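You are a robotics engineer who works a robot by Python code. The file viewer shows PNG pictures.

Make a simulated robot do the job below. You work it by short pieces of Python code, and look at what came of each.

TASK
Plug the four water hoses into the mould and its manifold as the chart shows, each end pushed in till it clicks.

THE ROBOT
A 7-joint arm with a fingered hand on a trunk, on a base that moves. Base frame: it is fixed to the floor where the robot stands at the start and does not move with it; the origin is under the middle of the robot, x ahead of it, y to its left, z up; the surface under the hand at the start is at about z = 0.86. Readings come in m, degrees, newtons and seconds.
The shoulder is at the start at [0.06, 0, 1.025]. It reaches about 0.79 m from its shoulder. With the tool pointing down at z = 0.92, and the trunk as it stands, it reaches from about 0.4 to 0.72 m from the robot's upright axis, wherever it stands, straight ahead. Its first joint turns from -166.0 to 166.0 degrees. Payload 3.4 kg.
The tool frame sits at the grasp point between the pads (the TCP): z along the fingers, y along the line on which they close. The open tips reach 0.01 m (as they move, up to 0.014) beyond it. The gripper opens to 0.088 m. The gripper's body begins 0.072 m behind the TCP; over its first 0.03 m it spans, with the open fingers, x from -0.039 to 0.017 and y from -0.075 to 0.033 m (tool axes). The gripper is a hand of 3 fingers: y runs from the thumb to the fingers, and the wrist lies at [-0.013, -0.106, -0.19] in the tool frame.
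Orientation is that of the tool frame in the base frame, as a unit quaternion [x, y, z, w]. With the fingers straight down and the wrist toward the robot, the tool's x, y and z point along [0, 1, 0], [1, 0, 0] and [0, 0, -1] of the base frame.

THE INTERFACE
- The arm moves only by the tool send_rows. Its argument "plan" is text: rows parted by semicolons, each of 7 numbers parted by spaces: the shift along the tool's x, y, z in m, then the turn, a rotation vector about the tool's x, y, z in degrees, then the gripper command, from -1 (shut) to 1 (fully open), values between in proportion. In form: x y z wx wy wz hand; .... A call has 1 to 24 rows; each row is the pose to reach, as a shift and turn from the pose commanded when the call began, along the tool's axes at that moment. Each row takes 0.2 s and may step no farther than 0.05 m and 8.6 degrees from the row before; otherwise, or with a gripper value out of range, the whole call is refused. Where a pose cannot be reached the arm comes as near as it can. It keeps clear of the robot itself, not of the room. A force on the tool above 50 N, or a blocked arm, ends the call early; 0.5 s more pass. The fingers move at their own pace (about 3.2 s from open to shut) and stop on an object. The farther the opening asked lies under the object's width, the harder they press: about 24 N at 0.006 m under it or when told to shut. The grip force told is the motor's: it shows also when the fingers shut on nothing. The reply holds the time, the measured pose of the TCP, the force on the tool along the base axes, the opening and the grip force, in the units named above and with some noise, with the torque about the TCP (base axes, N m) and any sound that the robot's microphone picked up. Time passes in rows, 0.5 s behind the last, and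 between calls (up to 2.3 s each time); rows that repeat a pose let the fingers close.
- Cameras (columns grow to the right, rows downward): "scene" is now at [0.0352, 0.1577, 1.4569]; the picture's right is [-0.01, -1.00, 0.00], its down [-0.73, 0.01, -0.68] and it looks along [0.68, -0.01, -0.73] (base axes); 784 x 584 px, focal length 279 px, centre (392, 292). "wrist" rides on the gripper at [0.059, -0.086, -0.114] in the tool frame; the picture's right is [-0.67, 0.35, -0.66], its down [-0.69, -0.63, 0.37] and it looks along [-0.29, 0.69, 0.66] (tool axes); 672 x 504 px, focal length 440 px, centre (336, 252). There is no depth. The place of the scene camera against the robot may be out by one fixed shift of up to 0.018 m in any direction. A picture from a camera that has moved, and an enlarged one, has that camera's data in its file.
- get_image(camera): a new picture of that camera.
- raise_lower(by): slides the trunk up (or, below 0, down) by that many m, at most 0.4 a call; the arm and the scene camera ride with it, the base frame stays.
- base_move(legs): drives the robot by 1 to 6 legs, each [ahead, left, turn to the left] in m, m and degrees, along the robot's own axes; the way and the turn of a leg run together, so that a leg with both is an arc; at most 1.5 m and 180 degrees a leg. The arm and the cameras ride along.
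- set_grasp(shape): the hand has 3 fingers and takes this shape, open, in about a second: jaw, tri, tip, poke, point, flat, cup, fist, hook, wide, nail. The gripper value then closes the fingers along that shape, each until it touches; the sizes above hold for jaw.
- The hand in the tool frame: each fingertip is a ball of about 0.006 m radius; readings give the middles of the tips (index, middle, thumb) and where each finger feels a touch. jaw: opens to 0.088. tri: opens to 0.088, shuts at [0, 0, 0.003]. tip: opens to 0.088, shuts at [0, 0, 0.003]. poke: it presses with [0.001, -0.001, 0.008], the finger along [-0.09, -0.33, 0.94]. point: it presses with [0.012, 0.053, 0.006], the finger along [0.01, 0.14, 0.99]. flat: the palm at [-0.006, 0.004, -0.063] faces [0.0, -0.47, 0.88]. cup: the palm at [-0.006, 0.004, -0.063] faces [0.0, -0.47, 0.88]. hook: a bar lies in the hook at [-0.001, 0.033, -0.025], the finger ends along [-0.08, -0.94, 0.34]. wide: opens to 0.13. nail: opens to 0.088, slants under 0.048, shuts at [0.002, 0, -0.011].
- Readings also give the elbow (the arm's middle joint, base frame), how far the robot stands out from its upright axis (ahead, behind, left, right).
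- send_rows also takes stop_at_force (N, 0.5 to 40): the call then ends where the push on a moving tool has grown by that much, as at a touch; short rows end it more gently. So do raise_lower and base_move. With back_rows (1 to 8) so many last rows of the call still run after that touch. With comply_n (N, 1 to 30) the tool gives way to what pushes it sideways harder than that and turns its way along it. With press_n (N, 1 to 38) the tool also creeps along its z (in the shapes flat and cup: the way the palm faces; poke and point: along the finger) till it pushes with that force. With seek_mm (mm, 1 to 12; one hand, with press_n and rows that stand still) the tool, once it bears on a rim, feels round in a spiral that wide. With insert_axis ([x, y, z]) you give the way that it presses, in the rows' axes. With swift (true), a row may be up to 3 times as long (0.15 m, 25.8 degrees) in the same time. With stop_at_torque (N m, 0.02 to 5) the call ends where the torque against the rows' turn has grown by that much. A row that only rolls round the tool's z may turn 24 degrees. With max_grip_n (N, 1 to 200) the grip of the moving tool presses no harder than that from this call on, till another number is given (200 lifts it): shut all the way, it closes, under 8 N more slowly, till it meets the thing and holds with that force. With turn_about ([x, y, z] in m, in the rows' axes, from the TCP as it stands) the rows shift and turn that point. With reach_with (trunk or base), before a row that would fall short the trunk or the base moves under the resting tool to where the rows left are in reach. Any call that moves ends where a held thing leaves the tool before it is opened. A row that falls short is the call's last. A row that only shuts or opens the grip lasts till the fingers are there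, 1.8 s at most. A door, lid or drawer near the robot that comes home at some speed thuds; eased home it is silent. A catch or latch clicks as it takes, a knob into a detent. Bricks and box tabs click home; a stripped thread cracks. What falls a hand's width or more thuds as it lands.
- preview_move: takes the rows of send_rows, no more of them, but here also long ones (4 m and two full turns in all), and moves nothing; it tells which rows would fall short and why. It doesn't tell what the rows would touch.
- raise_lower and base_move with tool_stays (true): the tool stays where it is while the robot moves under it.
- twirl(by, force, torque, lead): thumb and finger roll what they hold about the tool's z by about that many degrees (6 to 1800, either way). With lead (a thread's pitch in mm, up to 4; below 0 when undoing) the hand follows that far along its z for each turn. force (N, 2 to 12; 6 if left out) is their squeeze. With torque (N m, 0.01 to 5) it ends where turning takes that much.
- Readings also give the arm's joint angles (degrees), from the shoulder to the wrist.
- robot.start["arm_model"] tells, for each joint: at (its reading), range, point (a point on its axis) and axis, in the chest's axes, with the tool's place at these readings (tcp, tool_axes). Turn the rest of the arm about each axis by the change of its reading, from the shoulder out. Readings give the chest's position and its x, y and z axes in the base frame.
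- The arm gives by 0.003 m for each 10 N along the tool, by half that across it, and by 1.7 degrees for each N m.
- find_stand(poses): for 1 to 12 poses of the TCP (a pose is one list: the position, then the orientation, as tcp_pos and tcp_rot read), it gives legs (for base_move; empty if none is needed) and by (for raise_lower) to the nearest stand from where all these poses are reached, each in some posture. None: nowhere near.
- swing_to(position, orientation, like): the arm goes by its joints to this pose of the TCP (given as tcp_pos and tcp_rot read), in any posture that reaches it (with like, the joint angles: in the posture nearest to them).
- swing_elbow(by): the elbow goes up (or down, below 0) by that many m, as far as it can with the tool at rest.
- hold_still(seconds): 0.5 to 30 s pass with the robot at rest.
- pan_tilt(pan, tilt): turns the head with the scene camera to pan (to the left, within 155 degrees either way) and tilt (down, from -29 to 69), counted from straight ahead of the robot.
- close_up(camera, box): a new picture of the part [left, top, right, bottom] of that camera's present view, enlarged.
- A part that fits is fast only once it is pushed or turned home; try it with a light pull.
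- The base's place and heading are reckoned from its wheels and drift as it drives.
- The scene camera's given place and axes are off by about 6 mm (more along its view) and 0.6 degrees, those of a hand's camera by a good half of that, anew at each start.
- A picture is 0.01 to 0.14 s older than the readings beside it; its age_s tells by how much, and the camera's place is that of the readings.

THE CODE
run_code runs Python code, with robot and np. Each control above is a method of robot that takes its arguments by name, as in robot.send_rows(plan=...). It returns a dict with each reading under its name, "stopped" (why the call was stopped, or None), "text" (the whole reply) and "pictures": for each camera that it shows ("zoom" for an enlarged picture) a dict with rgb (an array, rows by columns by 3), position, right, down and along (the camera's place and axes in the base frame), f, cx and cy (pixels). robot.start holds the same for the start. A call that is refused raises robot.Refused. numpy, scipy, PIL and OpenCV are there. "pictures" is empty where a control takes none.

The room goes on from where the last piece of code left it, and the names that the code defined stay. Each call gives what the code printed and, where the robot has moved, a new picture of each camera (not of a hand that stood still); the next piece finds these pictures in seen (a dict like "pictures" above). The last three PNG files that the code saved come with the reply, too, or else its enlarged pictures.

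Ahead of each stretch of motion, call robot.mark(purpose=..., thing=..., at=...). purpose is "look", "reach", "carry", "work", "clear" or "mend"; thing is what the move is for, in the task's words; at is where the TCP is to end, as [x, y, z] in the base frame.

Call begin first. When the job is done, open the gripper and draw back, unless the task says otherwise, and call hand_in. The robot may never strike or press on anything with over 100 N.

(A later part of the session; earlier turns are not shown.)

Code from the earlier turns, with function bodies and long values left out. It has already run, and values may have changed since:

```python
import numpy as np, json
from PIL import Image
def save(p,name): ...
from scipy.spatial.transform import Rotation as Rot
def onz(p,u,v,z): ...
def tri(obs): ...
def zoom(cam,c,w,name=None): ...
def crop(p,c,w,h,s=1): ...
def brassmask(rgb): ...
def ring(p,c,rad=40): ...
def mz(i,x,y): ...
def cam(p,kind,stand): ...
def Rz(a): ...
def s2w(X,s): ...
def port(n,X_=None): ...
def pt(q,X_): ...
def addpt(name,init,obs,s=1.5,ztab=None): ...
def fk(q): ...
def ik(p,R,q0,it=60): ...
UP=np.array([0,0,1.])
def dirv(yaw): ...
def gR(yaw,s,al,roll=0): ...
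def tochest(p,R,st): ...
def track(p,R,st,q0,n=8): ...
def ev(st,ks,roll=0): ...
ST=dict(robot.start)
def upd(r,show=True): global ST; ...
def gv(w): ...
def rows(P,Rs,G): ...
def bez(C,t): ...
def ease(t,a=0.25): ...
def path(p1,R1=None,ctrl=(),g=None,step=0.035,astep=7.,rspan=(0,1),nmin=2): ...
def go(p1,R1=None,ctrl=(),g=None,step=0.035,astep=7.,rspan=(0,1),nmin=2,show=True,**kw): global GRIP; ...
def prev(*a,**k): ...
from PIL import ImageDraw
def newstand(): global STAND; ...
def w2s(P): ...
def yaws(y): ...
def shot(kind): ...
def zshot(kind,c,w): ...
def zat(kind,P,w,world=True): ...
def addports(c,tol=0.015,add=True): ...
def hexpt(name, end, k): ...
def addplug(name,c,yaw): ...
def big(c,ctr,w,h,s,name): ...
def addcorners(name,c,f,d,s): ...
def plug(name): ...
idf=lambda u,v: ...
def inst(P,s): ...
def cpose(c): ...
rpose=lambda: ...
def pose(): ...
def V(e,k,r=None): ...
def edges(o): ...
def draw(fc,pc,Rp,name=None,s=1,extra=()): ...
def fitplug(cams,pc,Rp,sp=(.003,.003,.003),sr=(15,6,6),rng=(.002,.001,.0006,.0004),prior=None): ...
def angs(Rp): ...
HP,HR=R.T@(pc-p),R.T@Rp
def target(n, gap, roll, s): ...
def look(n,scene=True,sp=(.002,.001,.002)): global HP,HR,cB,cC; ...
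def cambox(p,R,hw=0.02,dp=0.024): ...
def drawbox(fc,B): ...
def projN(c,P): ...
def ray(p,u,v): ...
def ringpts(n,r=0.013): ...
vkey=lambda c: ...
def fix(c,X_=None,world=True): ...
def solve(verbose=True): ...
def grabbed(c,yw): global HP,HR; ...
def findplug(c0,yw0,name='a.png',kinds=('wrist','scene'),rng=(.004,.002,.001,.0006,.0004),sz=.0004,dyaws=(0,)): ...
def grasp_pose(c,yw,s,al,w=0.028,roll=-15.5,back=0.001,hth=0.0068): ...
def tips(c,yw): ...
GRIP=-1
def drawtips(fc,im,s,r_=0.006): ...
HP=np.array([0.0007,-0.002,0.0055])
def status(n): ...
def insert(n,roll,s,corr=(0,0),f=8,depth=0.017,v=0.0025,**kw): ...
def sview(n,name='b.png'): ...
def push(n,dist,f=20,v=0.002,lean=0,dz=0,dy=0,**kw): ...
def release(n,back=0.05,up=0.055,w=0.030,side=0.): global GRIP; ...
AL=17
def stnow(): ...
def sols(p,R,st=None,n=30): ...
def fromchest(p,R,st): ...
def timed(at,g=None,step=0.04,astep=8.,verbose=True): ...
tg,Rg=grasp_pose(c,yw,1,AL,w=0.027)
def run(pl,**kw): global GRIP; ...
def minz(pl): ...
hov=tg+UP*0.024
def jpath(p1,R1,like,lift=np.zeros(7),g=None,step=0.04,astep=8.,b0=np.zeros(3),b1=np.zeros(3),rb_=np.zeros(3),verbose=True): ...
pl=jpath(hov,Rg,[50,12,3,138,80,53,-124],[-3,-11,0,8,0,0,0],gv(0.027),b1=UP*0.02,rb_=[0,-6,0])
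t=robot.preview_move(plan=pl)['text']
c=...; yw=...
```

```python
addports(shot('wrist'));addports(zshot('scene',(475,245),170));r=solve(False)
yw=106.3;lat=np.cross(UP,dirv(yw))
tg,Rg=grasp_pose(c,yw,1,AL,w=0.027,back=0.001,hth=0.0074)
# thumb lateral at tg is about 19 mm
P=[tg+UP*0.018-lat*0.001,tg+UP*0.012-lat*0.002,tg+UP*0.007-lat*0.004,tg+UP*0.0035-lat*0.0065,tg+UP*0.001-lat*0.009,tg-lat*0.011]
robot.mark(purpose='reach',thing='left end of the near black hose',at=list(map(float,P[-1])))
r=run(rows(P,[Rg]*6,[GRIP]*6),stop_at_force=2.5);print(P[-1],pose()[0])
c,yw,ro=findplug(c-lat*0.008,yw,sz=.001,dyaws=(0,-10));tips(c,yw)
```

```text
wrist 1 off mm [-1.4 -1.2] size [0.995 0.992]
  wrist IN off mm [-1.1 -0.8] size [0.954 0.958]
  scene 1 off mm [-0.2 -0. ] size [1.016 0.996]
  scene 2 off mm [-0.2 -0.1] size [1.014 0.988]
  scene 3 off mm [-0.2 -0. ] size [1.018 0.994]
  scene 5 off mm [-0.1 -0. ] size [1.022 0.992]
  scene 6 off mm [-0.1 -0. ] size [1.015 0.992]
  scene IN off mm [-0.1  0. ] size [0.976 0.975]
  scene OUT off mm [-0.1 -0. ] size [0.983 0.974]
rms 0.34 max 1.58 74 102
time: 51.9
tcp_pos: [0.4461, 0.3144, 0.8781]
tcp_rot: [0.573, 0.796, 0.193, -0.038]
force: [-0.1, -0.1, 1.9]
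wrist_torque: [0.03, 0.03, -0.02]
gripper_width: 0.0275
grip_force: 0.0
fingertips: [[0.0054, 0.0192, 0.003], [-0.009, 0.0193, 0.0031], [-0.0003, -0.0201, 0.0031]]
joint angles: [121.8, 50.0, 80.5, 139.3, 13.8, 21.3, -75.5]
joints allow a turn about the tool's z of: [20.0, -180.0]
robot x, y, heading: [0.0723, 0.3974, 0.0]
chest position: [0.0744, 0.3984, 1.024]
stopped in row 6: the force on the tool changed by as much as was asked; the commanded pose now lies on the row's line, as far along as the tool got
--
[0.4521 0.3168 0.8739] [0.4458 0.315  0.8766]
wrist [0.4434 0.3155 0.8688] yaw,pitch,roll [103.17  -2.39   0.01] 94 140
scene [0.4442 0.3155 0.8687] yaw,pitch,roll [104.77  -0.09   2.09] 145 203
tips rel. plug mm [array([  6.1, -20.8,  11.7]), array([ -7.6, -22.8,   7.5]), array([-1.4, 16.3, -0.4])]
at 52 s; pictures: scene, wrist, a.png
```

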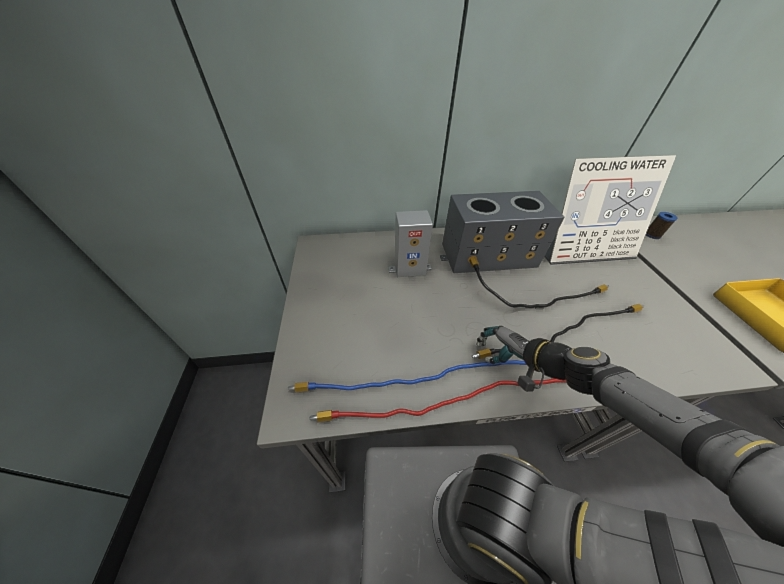

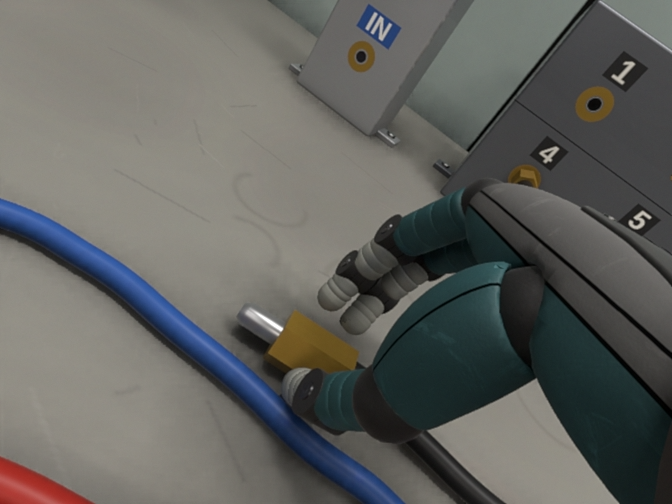

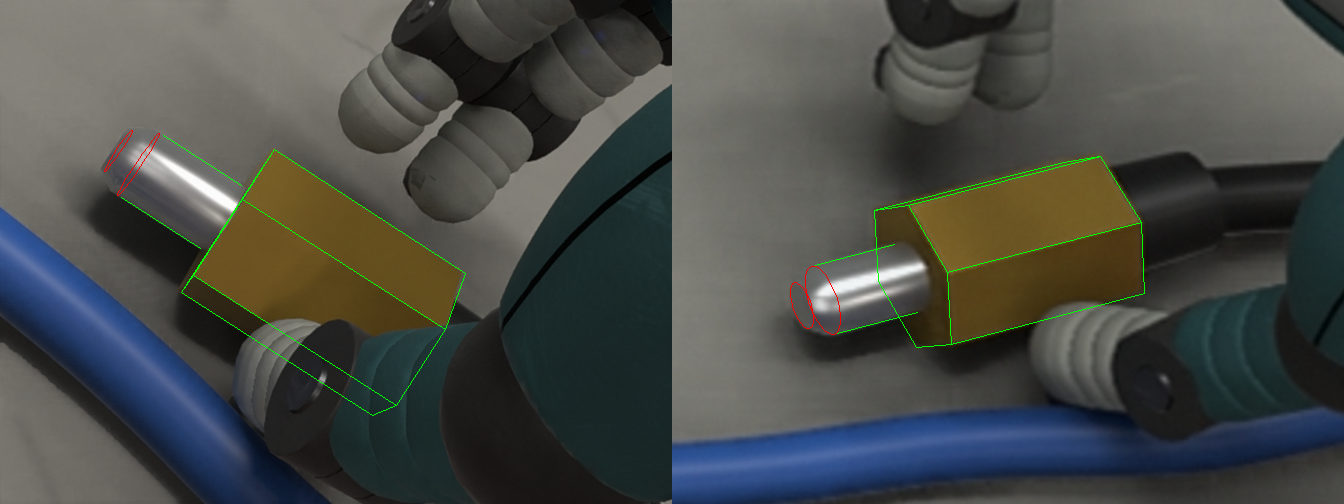

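```python
def closeon(c,yw,dz,dl=0.,da=0.):
    p,R=pose();lat=np.cross(UP,dirv(yw));D=lat*dl+dirv(yw)*da
    P=[p+D*.6+UP*dz*.3,p+D+UP*dz*.7]+[p+D+UP*dz]*3
    r=run(rows(P,[R]*5,[-1]*5),max_grip_n=13);print(pose()[0]-p)
    p,R=pose();c2=c+lat*((p+R[:,2]*0.003-c)@lat);grabbed(c2,yw);return r
r=closeon(c,yw,-0.0032,-0.002,-0.001)
```

```text
time: 53.3
tcp_pos: [0.4478, 0.3141, 0.8739]
tcp_rot: [0.573, 0.796, 0.194, -0.038]
force: [-0.4, -1.4, 2.7]
mean force: [-0.6, 0.39, 2.77]
wrist_torque: [0.02, -0.03, 0.01]
gripper_width: 0.0155
grip_force: 13.2
fingertips: [[0.0037, 0.0133, 0.0028], [-0.009, 0.0135, 0.0024], [0.0015, -0.013, 0.0023]]
touch: [[0.004, 0.01, 0.0042], [-0.0086, 0.0102, 0.0032], [0.0008, -0.0093, 0.0017]]
joint angles: [120.7, 50.8, 79.4, 139.0, 13.5, 20.6, -75.9]
joints allow a turn about the tool's z of: [20.0, -180.0]
robot x, y, heading: [0.0723, 0.3974, 0.0]
chest position: [0.0743, 0.3984, 1.024]
--
[ 0.0044 -0.0027 -0.0022]
[0.4512 0.3144 0.8706] [102.48  -0.3    5.79] 127 154
in hand [0.0004 0.0004 0.0044] [0.9482 0.0614 0.3117]
tips in plug frame mm [array([  3.4, -10.9,   7. ]), array([ -8.8, -13.1,   4. ]), array([-0.5, 13.4, -2.8])]
at 53 s; pictures: scene, wrist, a.png, b.png
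```

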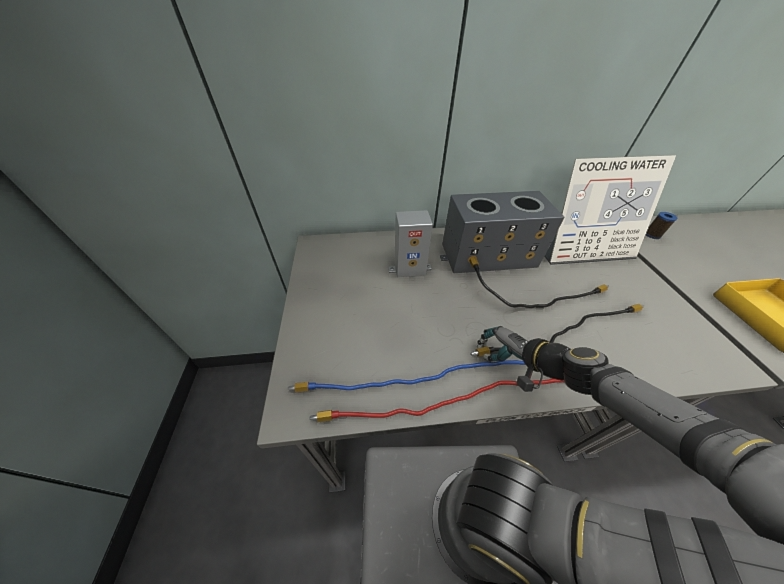

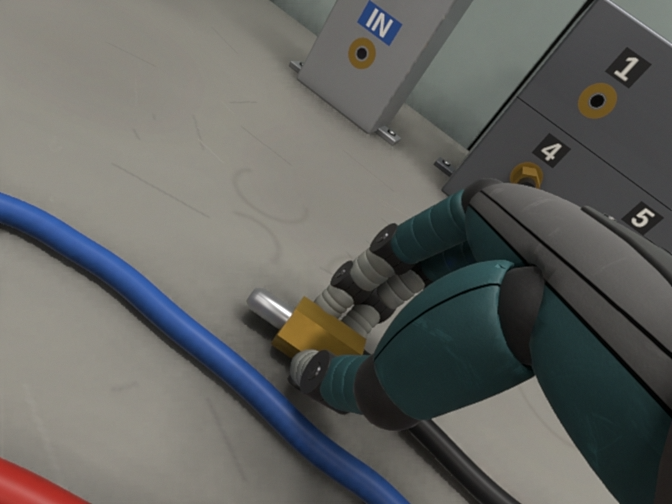

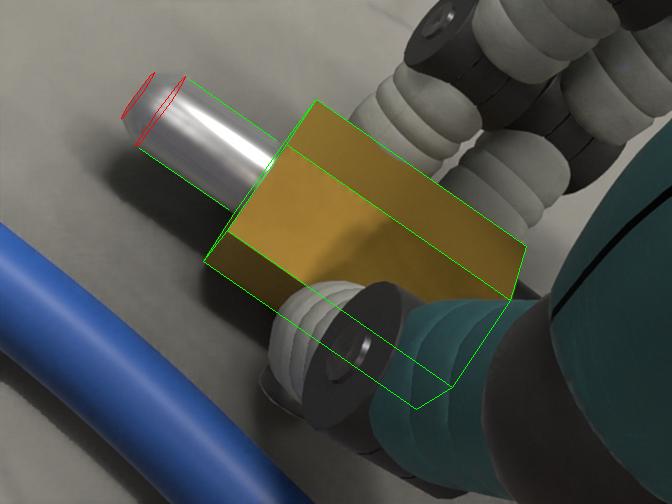

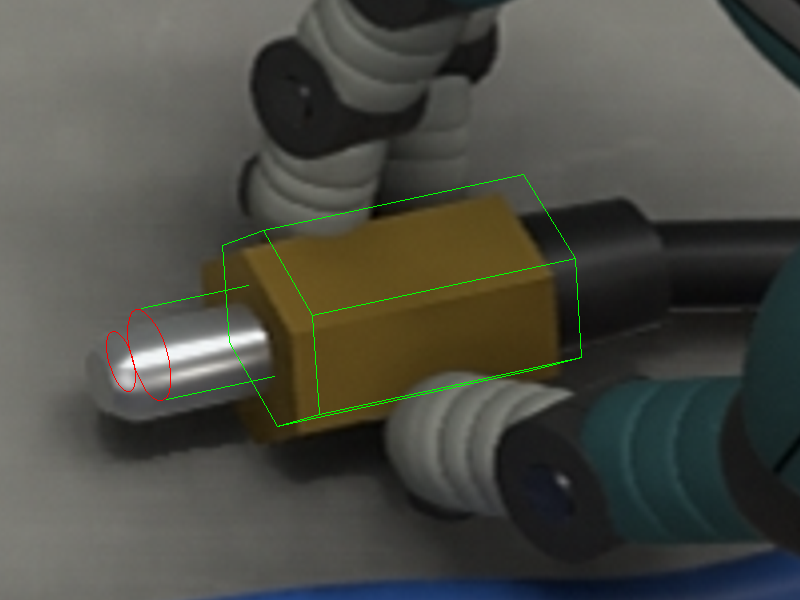

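```python
def nominal(s,al):
    global HR
    a=np.radians(al);n=np.array([s*np.cos(a),0,np.sin(a)]);w=np.cross(HR[:,0],n)
    HR=Rot.from_rotvec(w).as_matrix()@HR
def simrows(pl):
    p,R=pose();q=np.array(ST['joint angles']);st=stnow();lo=9
    for a in pl.split(';'):
        v=np.array(list(map(float,a.split())));q,e,J=track(p+R@v[:3],R@Rot.from_rotvec(np.radians(v[3:6])).as_matrix(),st,q,2);lo=min(lo,J[3][0][2]+st[3])
    print('model: q',q.round(),'err',round(e,4),'lowest elbow z',round(lo,3))
nominal(1,14)
p,R=pose()
for roll in (-5,5):
  for gap in (0.02,-0.026):
    tp,tR,d=target('1',gap,roll,1)
    kw=dict(ctrl=[p+UP*0.08+d*0.02,tp-d*0.08],rspan=(0.08,1),astep=8)
    pl,_=path(tp,tR,**kw);print(roll,gap,robot.preview_move(plan=pl)['text'].splitlines()[0]);simrows(pl)
```

```text
-5 0.02 every row is in reach
model: q [158. -37. 147.  73. -24.  57.  97.] err 0.0001 lowest elbow z 1.184
-5 -0.026 every row is in reach
model: q [150. -74.  88.  51.  47.  70.  68.] err 0.0001 lowest elbow z 1.097
5 0.02 every row is in reach
model: q [161. -39. 143.  69.  -7.  59.  85.] err 0.0 lowest elbow z 1.184
5 -0.026 every row is in reach
model: q [ 12.  50.  21.  46. -48.  75.  98.] err 0.0001 lowest elbow z 1.169
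at 53 s; pictures: scene, wrist
```

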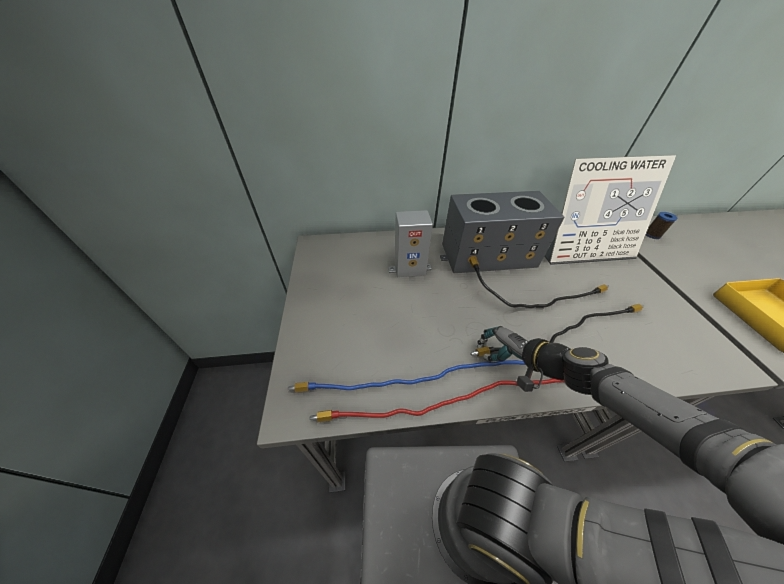

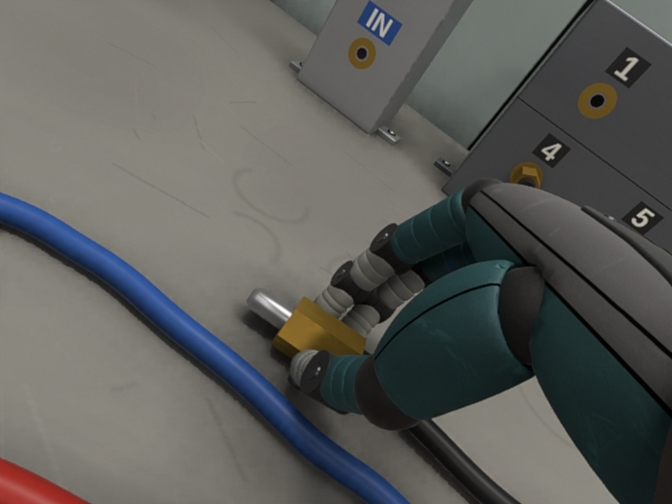

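```python
tp,tR,d=target('1',0.02,-5,1)
kw=dict(ctrl=[p+UP*0.06+d*0.03,p+UP*0.07+d*0.19,tp-d*0.03],rspan=(0.2,1),astep=8)
pl,_=path(tp,tR,**kw);t=robot.preview_move(plan=pl)['text'];print(pl.count(';')+1,t);simrows(pl)
if t.startswith('every'):
    robot.mark(purpose='carry',thing='black hose end to port 1',at=list(map(float,tp)))
    r=run(pl,max_grip_n=15)
    look('1')
```

```text
22 every row is in reach
fingertips at the last pose, as now bent (base frame): [[0.688, 0.274, 0.99], [0.676, 0.273, 0.987], [0.683, 0.301, 0.988]]
model: q [-41.  57. -76.  73.  21.  56.  72.] err 0.0 lowest elbow z 1.158
time: 58.8
tcp_pos: [0.6734, 0.288, 0.9884]
tcp_rot: [0.98, 0.146, 0.133, 0.029]
force: [-0.3, -0.1, 0.4]
wrist_torque: [0.0, -0.01, 0.0]
gripper_width: 0.0001
grip_force: 10.6
fingertips: [[0.0054, 0.0045, 0.004], [-0.009, 0.0041, 0.0026], [0.0002, -0.0041, 0.0022]]
joint angles: [19.3, 27.7, 23.9, 86.2, -60.6, 56.5, 108.4]
joints allow a turn about the tool's z of: [60.0, -170.0]
robot x, y, heading: [0.0723, 0.3974, 0.0]
chest position: [0.0749, 0.3981, 1.0236]
heard: thud
stopped in row 19: the held thing left the tool; the commanded pose is now the measured one
--
tcp [0.6739 0.2888 0.9868] in hand [0.0004 0.0004 0.0044] [0.9703 0.0001 0.242 ] yaw,pitch,roll [16.34  0.6  15.72] inl 0 0 port yaw 5.43
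tip - port (ahead,left,up) mm [-30.7   9.4  -6.5]
at 59 s; pictures: scene, wrist, a.png, b.png
```

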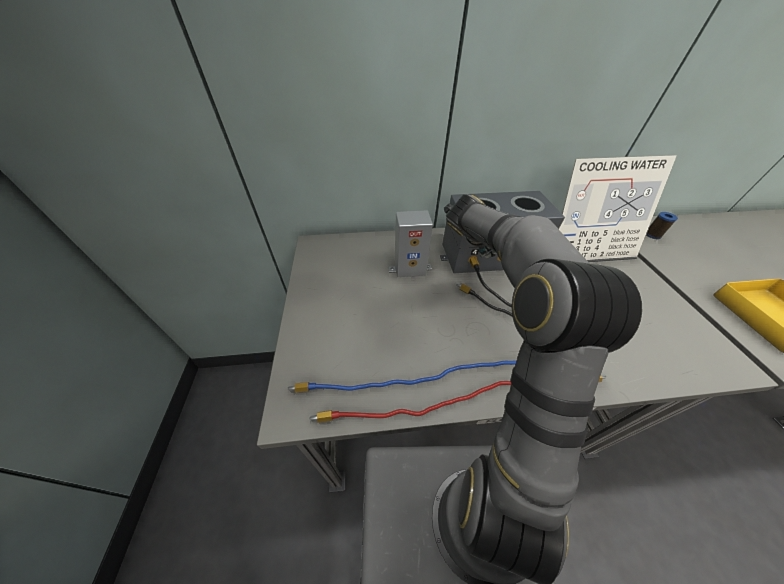

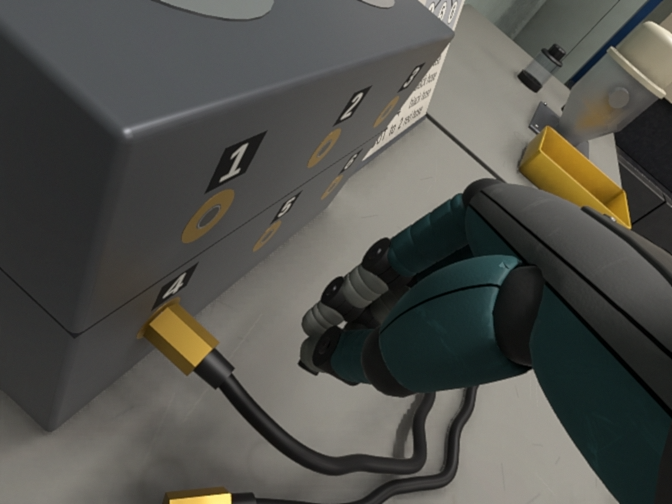

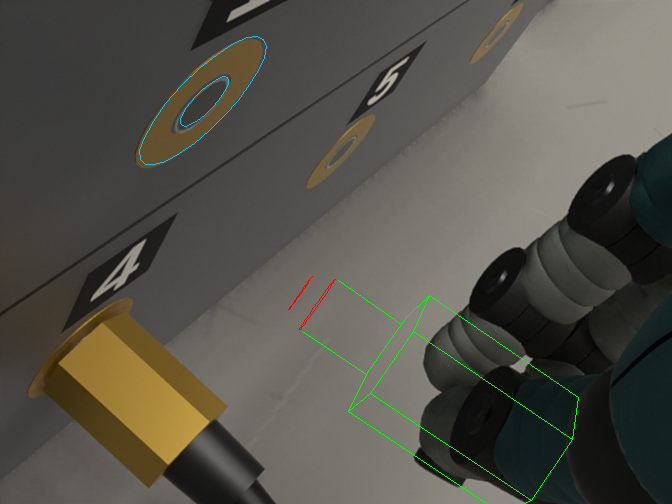

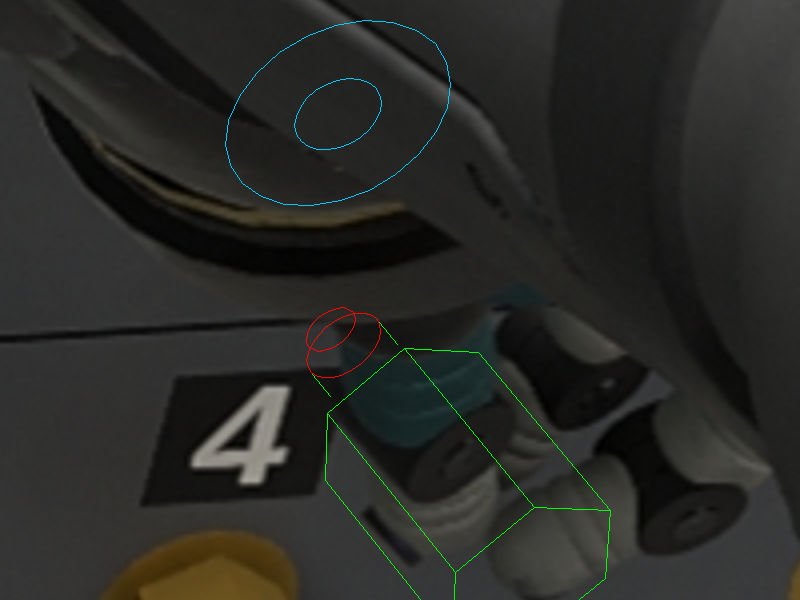

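```python
cS=zshot('scene',(500,295),170);save(cS,'b.png')
c0=onz(fix(shot('scene'),world=False),464,289,0.868);print(c0)
c,yw,ro=findplug(c0,45,kinds=('scene',),dyaws=(0,-12,12))
cW=zshot('wrist',(330,400),400);save(cW,'c.png')
print(ST['elbow'])
```

```text
[0.6587 0.3219 0.868 ]
scene [0.6581 0.3178 0.8685] yaw,pitch,roll [49.39  0.68  0.04] 130 146
[0.28, 0.3609, 1.2415]
at 59 s; pictures: b.png, a.png, c.png
```

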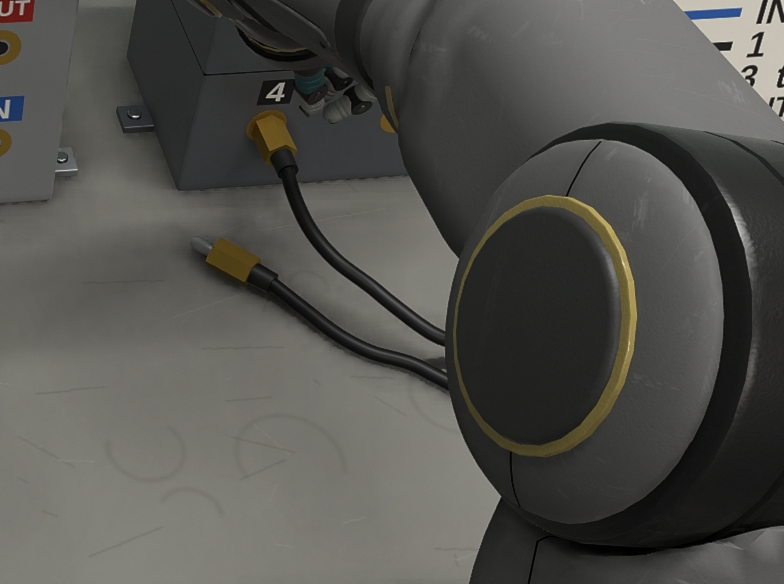

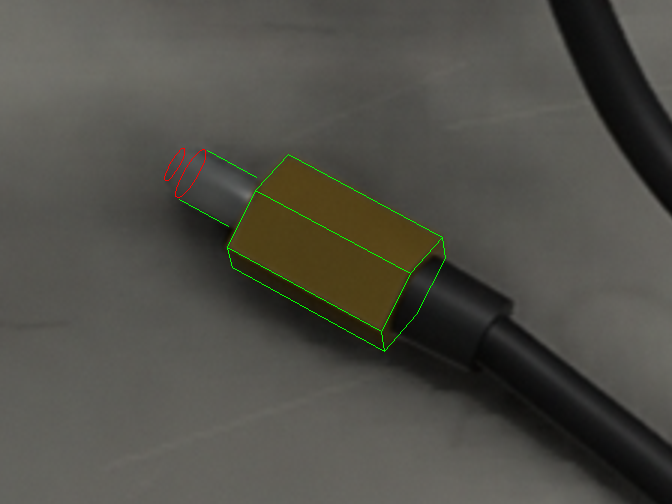

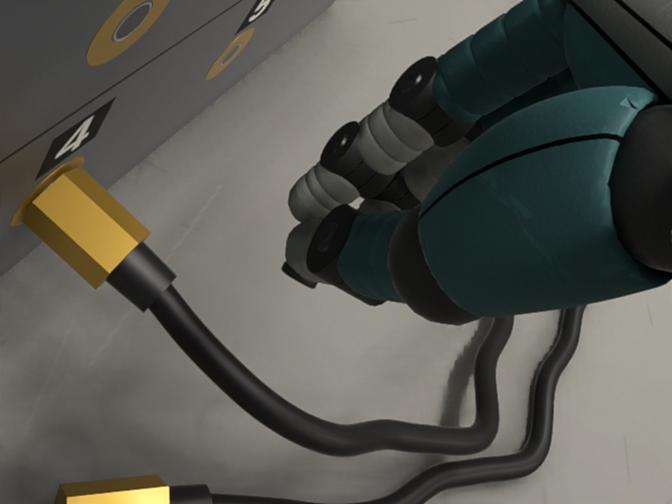

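```python
lat=np.cross(UP,dirv(yw))
tg,Rg=grasp_pose(c,yw,1,AL,w=0.027);hov=tg+UP*0.022+lat*0.010;p,R=pose()
pl,_=path(hov,Rg,ctrl=[hov+UP*0.07+lat*0.015],g=gv(0.027),astep=7,step=0.025);t=robot.preview_move(plan=pl)['text'];print(pl.count(';')+1,t);simrows(pl)
if t.startswith('every'):
    robot.mark(purpose='mend',thing='dropped end of the near black hose',at=list(map(float,tg)))
    r=run(pl)
    c,yw,ro=findplug(c,yw,sz=.001);tips(c,yw);print(hov,pose()[0])
```

```text
7 every row is in reach
fingertips at the last pose, as now bent (base frame): [[0.656, 0.325, 0.897], [0.647, 0.315, 0.893], [0.646, 0.327, 0.894]]
model: q [  22.   23.   19.  117. -124.   25.  152.] err 0.0 lowest elbow z 1.243
time: 60.9
tcp_pos: [0.6485, 0.3225, 0.8974]
tcp_rot: [0.883, 0.426, 0.189, 0.058]
force: [0.6, -0.1, 0.7]
wrist_torque: [0.01, -0.01, 0.04]
gripper_width: 0.0257
grip_force: 0.0
fingertips: [[0.0051, 0.0185, 0.0031], [-0.0095, 0.019, 0.0038], [-0.0005, -0.0194, 0.0033]]
joint angles: [21.0, 22.7, 17.9, 117.5, -123.6, 24.3, 152.4]
joints allow a turn about the tool's z of: [150.0, -20.0]
robot x, y, heading: [0.0723, 0.3974, 0.0]
chest position: [0.0747, 0.3981, 1.0236]
--
wrist [0.6578 0.3179 0.8695] yaw,pitch,roll [46.67 -2.38  0.27] 101 145
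scene [0.7808 0.267  0.8689] yaw,pitch,roll [40.    0.09 -2.86] 32 90
tips rel. plug mm [array([ 5.3, -7.6, 31.1]), array([ -8.4, -10. ,  26.5]), array([-1.6, 28.2, 19.4])]
[0.6493 0.324  0.8953] [0.6493 0.324  0.8972]
at 61 s; pictures: scene, wrist, a.png
```

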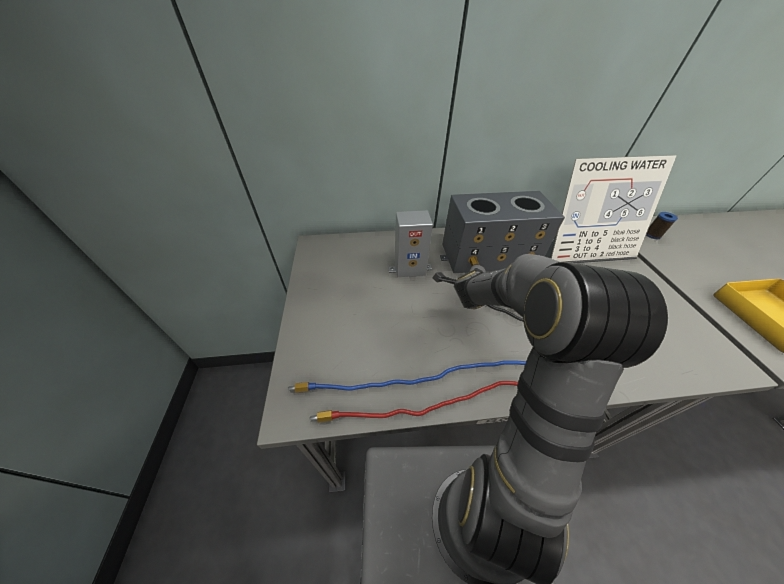

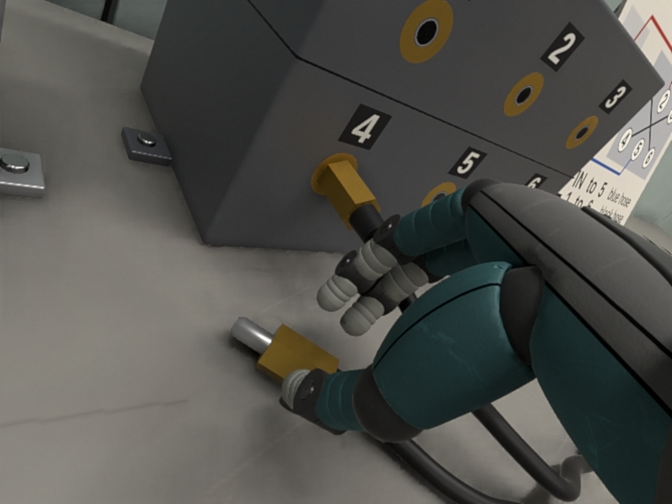

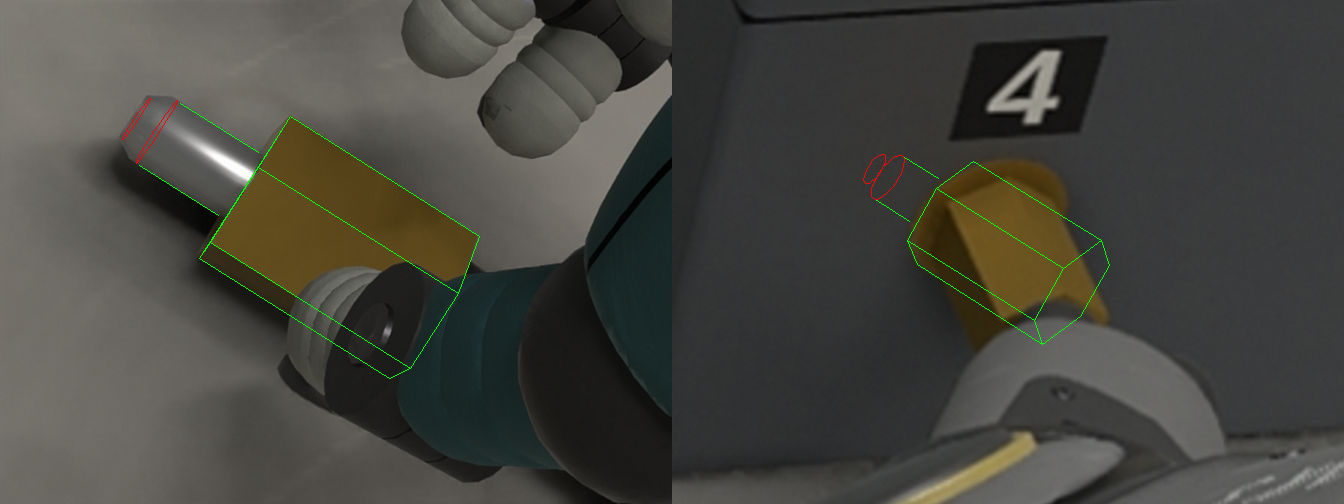

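```python
addports(shot('wrist'));r=solve(False)
yw=49.2;lat=np.cross(UP,dirv(yw))
def tipsrel(c,yw):
    p,R=pose();return np.array([Rz(np.radians(yw)).T@(p+R@np.array(t)-c) for t in ST['fingertips']])
def closeon(c,yw,s,line=0.001,along=-0.0022,grip=24):
    T=tipsrel(c,yw);F=(T[0]+T[1])/2;m=(F+T[2])/2;print('tips',(T*1000).round(1).tolist())
    dz=np.clip(line-m[2],-0.0045,0.001);dl=np.clip(-m[1],-0.003,0.003);da=np.clip(along-F[0],-0.003,0.003);print('dz,dl,da',dz,dl,da)
    p,R=pose();lat=np.cross(UP,dirv(yw));D=lat*dl+dirv(yw)*da
    P=[p+D*.6+UP*dz*.3,p+D+UP*dz*.7]+[p+D+UP*dz]*3
    r=run(rows(P,[R]*5,[-1]*5),max_grip_n=grip)
    p,R=pose();c2=c+lat*((p+R[:,2]*0.003-c)@lat);grabbed(c2,yw);return r
def bestfit(cams,pc,Rp,sp,sr=(30,8,8)):
    best=None;los=pc-cams[0]['position'];ax=np.cross(Rp[:,0],los);ax/=np.linalg.norm(ax)
    for dt in (0,-6,6):
      for dr in (0,-12,12,-25,25):
        o=fitplug(cams,pc,Rot.from_rotvec(ax*np.radians(dt)).as_matrix()@Rp@Rot.from_rotvec([np.radians(dr),0,0]).as_matrix(),sp=sp,sr=sr,prior=(pc,Rp))
        if best is None or o[2]>best[2]+1: best=o
    b=best
    for dt in (-7,-4,4,7):
        o=fitplug(cams,b[0],Rot.from_rotvec(ax*np.radians(dt)).as_matrix()@b[1],sp=sp,sr=sr,prior=(pc,Rp),rng=(.0004,.0003,.0003))
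        if o[2]>best[2]+1: best=o
    return best
def ontheflats():
    out=[]
    for t in ST['fingertips']:
        v=HR.T@(np.array(t)-HP);ks=[np.radians(30+60*k) for k in range(6)];a=max(ks,key=lambda a:v[1]*np.cos(a)+v[2]*np.sin(a))
        tn=np.array([0,-np.sin(a),np.cos(a)]);tn*=-np.sign((HR@tn)[2])
        out.append((round(v[0]*1000,1),round(v@tn*1000,1),round((v[1]*np.cos(a)+v[2]*np.sin(a))*1000,1),int(round(np.degrees(a)))))
    print('tips (along, up the flat, out, flat)',[tuple(map(float,o)) for o in out])
def grabbed(c,yw):
    global HP,HR
    fB=fix(zat('wrist',c,200,False),world=False)
    pc,Rp,ni,nt=bestfit([fB],np.array(c),Rz(np.radians(yw)),(.003,.003,.0008),(30,4,6));print(pc,angs(Rp),ni,nt);draw(fB,pc,Rp,'a.png')
    p,R=pose();HP,HR=R.T@(pc-p),R.T@Rp;print('in hand',HP,HR[:,0]);ontheflats()
tg,Rg=grasp_pose(c,yw,1,AL,w=0.026,back=0.001,hth=0.007)
kw=dict(ctrl=[tg+UP*0.011-lat*0.001],step=0.008)
prev(tg,Rg,**kw)
r=go(tg,Rg,**kw,stop_at_force=2.5);print(tg,pose()[0])
c,yw2,ro=findplug(c,yw,sz=.001,kinds=('wrist',),name='b.png')
if abs(pose()[0][2]-tg[2])<0.004 and abs(yw2-yw)<6: r=closeon(c,yw,1)
```

```text
wrist 1 off mm [ 0.5 -0.9] size [1.012 0.999]
  wrist 2 off mm [ 0.5 -0.8] size [1.033 1.   ]
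  wrist 3 off mm [ 0.5 -0.6] size [1.038 0.996]
rms 0.33 max 1.52 74 105
5 rows: every row is in reach
fingertips at the last pose, as now bent (base frame): [[0.673, 0.31, 0.877], [0.665, 0.298, 0.872], [0.642, 0.33, 0.866]]
time: 62.3
tcp_pos: [0.6526, 0.3194, 0.8894]
tcp_rot: [0.883, 0.425, 0.188, 0.061]
force: [-2.7, 2.1, 0.2]
wrist_torque: [-0.08, -0.02, -0.05]
gripper_width: 0.0267
grip_force: 0.0
fingertips: [[0.0051, 0.0185, 0.0031], [-0.0101, 0.0192, 0.0025], [-0.0005, -0.0194, 0.0033]]
joint angles: [21.6, 24.7, 18.2, 116.5, -125.8, 25.3, 153.8]
joints allow a turn about the tool's z of: [140.0, -20.0]
robot x, y, heading: [0.0723, 0.3974, 0.0]
chest position: [0.0744, 0.3983, 1.0236]
stopped in row 4: the force on the tool changed by as much as was asked; the commanded pose now lies on the row's line, as far along as the tool got
--
[0.6565 0.3176 0.8734] [0.6541 0.3202 0.889 ]
wrist [0.6583 0.318  0.8684] yaw,pitch,roll [46.52 -2.55  0.2 ] 108 154
at 62 s; pictures: scene, wrist, b.png
```

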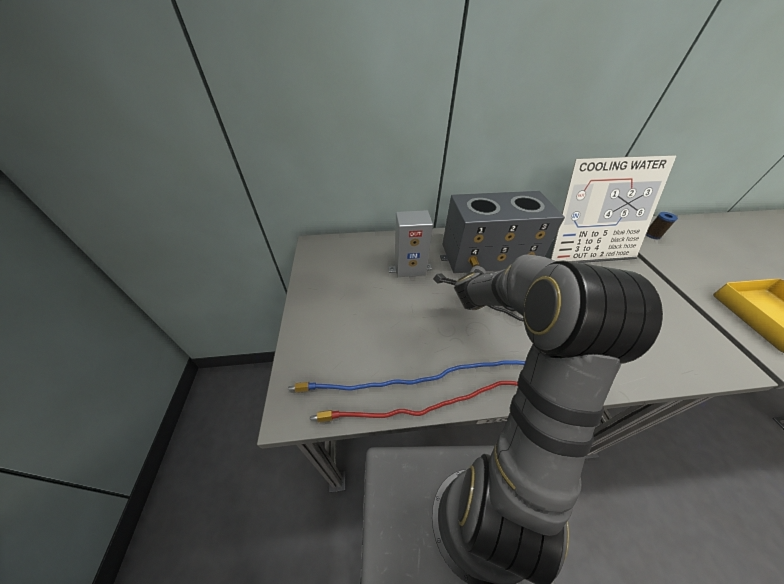

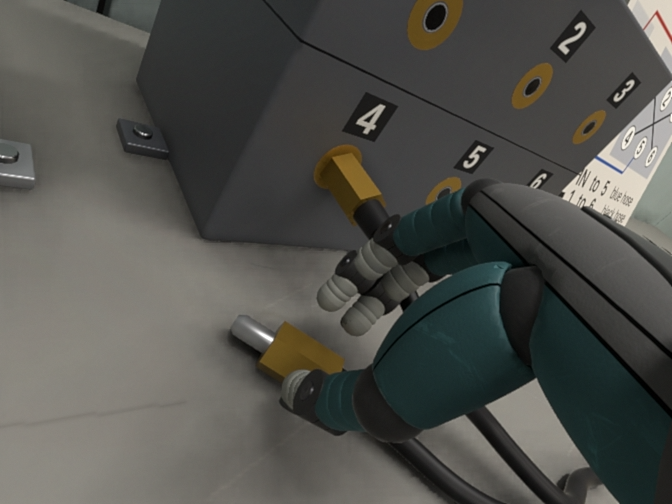

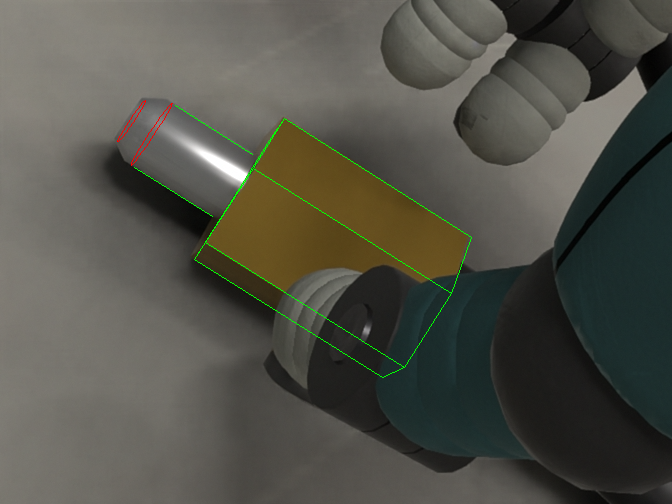

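```python
def dens(L,n=30):
    L=np.array(L,float);return np.concatenate([a+(b-a)*np.linspace(0,1,n,endpoint=False)[:,None] for a,b in zip(L[:-1],L[1:])])
def curve3(ca,La,cb,Lb):
    fa,fb=fix(ca),fix(cb);D=dens(Lb);out=[]
    for u in La:
        T=[tri([(fa,*u),(fb,*v)]) for v in D];i=int(np.argmin([t[1][0]+max(0,0.86-t[0][2])*.1+max(0,t[0][2]-0.93)*.1 for t in T]));out.append(T[i][0]);print(T[i][0],round(T[i][1][0],4))
    return np.array(out)
K1=curve3(cS,[(288,175),(293,200),(303,225),(322,250),(350,272),(375,289),(395,308),(420,326),(443,339)],cW,[(158,295),(190,337),(225,378),(265,413),(305,436),(345,441),(385,433),(420,434),(460,441),(485,432),(487,400),(486,365),(500,325)])
fw=fix(shot('wrist'));im=Image.fromarray(fw['rgb']).resize((1344,1008));d_=ImageDraw.Draw(im);d_.line([tuple(u*2) for u in projN(fw,K1)],fill=(0,255,0));im.save('a.png')
tips(c,yw)
print([(Rz(np.radians(yw)).T@(w2s(P)-c)*1000).round() for P in K1])
```

```text
[0.6946 0.2866 0.91  ] 0.0002
[0.6535 0.2966 0.9278] 0.0
[0.6555 0.2846 0.9049] 0.0
[0.6347 0.2777 0.9044] 0.0
[0.6216 0.2628 0.8992] 0.0001
[0.6117 0.2493 0.895 ] 0.0
[0.6025 0.2379 0.8885] 0.0
[0.5888 0.2269 0.8881] 0.0
[0.5816 0.2145 0.8849] 0.0
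tips rel. plug mm [array([  4.7, -13.6,  24.2]), array([-10. , -15.3,  20.7]), array([-0.6, 22.4, 12.2])]
[array([ -2., -48.,  42.]), array([-21., -11.,  59.]), array([-29., -20.,  36.]), array([-47.,  -9.,  36.]), array([-67.,  -8.,  31.]), array([-84., -10.,  27.]), array([-98., -10.,  20.]), array([-116.,   -7.,   20.]), array([-130.,   -9.,   16.])]
at 62 s; pictures: a.png
```

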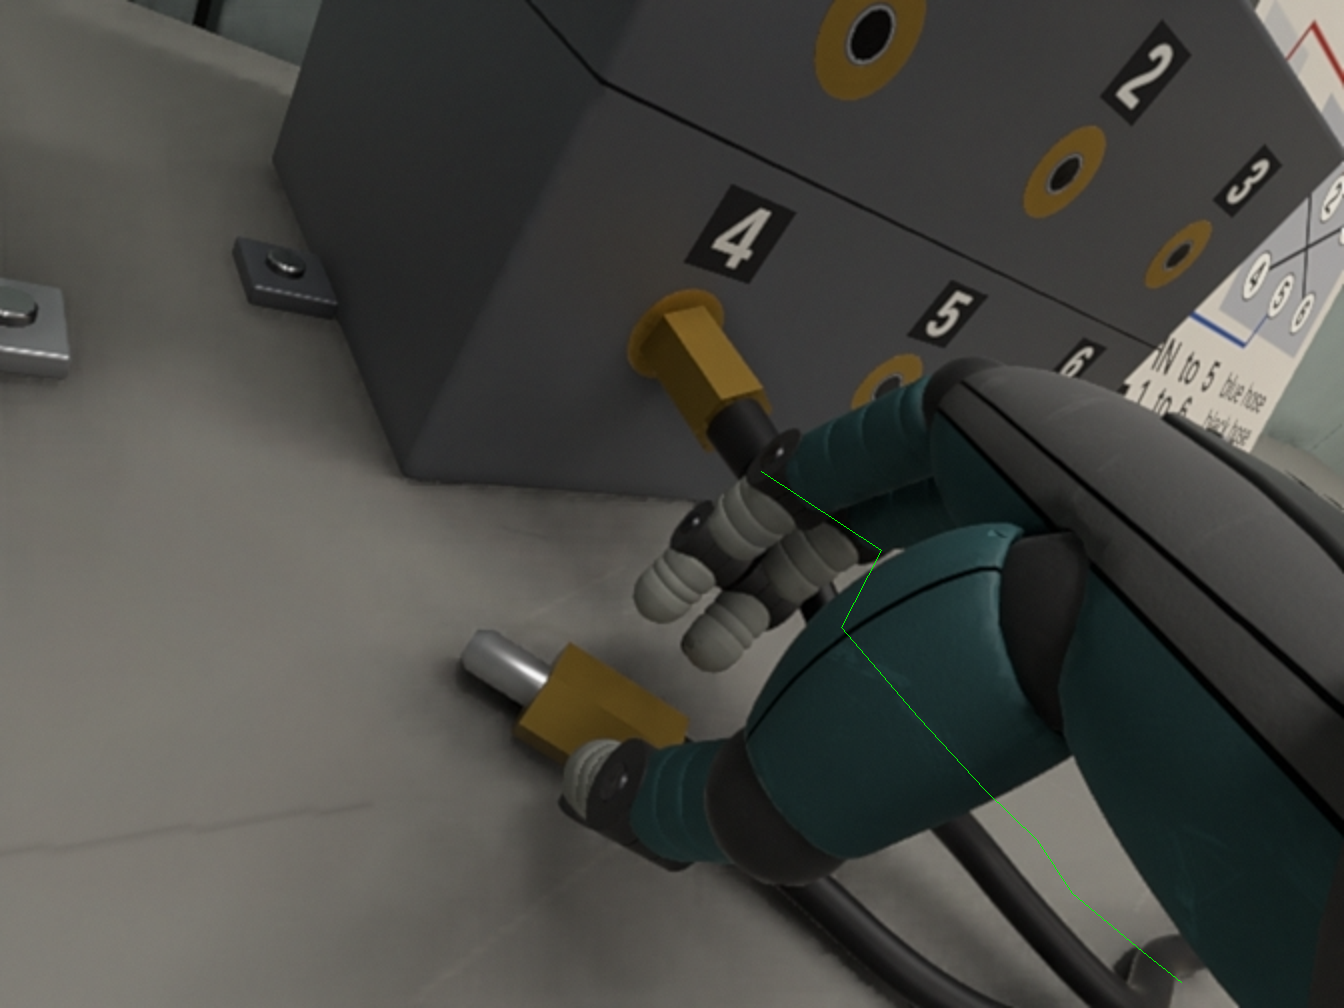

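```python
p,R=pose();tg=p-UP*0.014+lat*0.0003+dirv(yw)*0.001
r=go(tg,Rg,step=0.006,stop_at_force=4);print(tg,pose()[0])
c,yw2,ro=findplug(c,yw,sz=.001,kinds=('wrist',),name='b.png');tips(c,yw)
```

```text
time: 63.8
tcp_pos: [0.6518, 0.3194, 0.8846]
tcp_rot: [0.883, 0.424, 0.19, 0.065]
force: [-2.8, 1.0, 3.6]
wrist_torque: [-0.15, -0.09, -0.03]
gripper_width: 0.0267
grip_force: 0.0
fingertips: [[0.0051, 0.0185, 0.0031], [-0.0092, 0.0204, 0.003], [-0.0005, -0.0194, 0.0033]]
joint angles: [21.9, 25.9, 18.7, 116.3, -127.3, 26.5, 155.0]
joints allow a turn about the tool's z of: [140.0, -20.0]
robot x, y, heading: [0.0723, 0.3974, 0.0]
chest position: [0.0738, 0.3969, 1.0238]
stopped in row 4: the force on the tool changed by as much as was asked; the commanded pose now lies on the row's line, as far along as the tool got
--
[0.6545 0.3212 0.875 ] [0.6537 0.3193 0.8846]
wrist [0.6574 0.3181 0.8694] yaw,pitch,roll [48.59 -0.37  0.12] 128 136
tips rel. plug mm [array([  4.3, -14.6,  18.8]), array([ -9.5, -17.5,  15.4]), array([-0.9, 21.4,  6.6])]
at 64 s; pictures: scene, wrist, b.png
```

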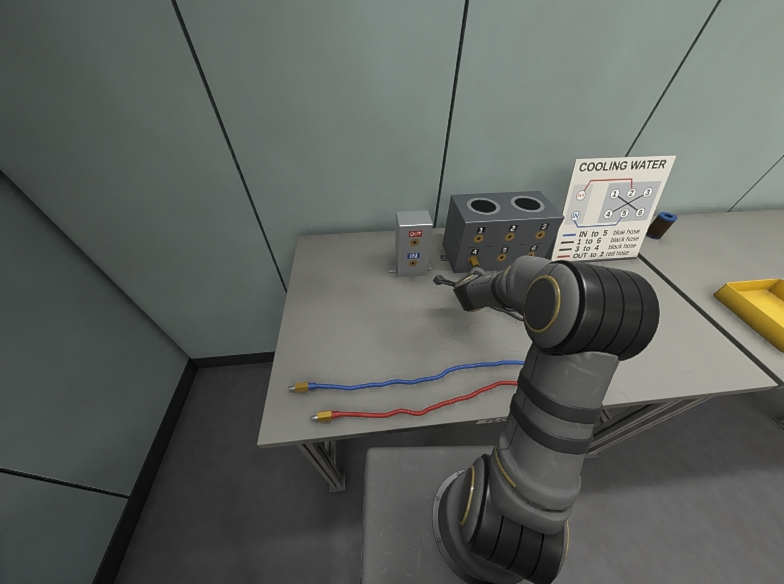

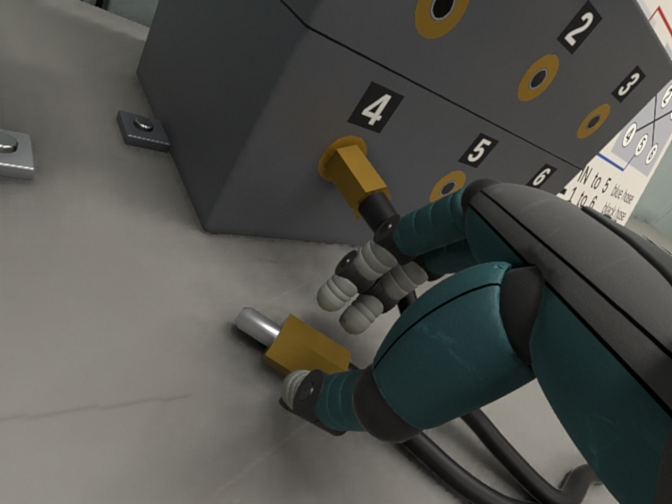

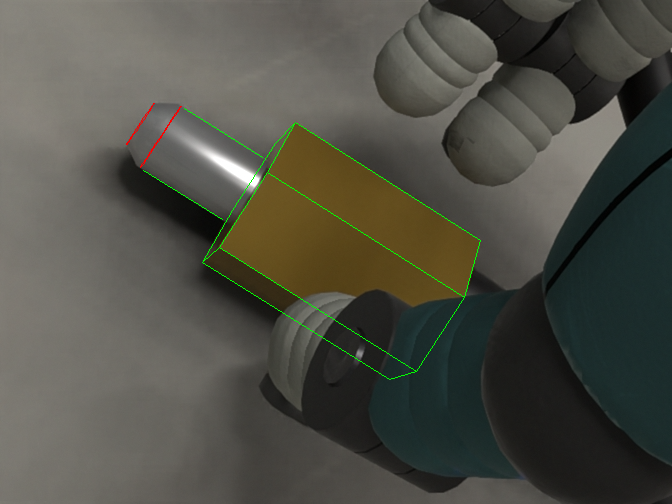

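```python
p,R=pose()
P=[p+lat*0.004,p+lat*0.007-UP*0.002,p+lat*0.0075-UP*0.005,p+lat*0.0075-UP*0.0075]
r=run(rows(P,[R]*4,[GRIP]*4));print(P[-1],pose()[0])
c,yw2,ro=findplug(c+lat*0.002,yw,sz=.001,kinds=('wrist',),name='b.png');tips(c,yw2)
```

```text
time: 65.1
tcp_pos: [0.6487, 0.3249, 0.8769]
tcp_rot: [0.883, 0.425, 0.189, 0.061]
force: [-0.5, 0.9, 1.5]
wrist_torque: [-0.07, -0.05, 0.05]
gripper_width: 0.0264
grip_force: 0.0
fingertips: [[0.0051, 0.0185, 0.0031], [-0.0087, 0.0193, 0.0027], [-0.0005, -0.0194, 0.0033]]
joint angles: [22.0, 26.2, 19.5, 117.6, -128.6, 27.7, 156.7]
joints allow a turn about the tool's z of: [150.0, -20.0]
robot x, y, heading: [0.0723, 0.3974, 0.0]
chest position: [0.0743, 0.3968, 1.0238]
--
[0.648  0.3242 0.8771] [0.6497 0.3255 0.8762]
wrist [0.6548 0.3226 0.8687] yaw,pitch,roll [52.31 -0.18 -0.06] 136 141
tips rel. plug mm [array([  3.9, -12.8,  11.1]), array([ -9.5, -13.8,   7.9]), array([ 0.6, 23.4, -0.9])]
at 65 s; pictures: scene, wrist, b.png
```

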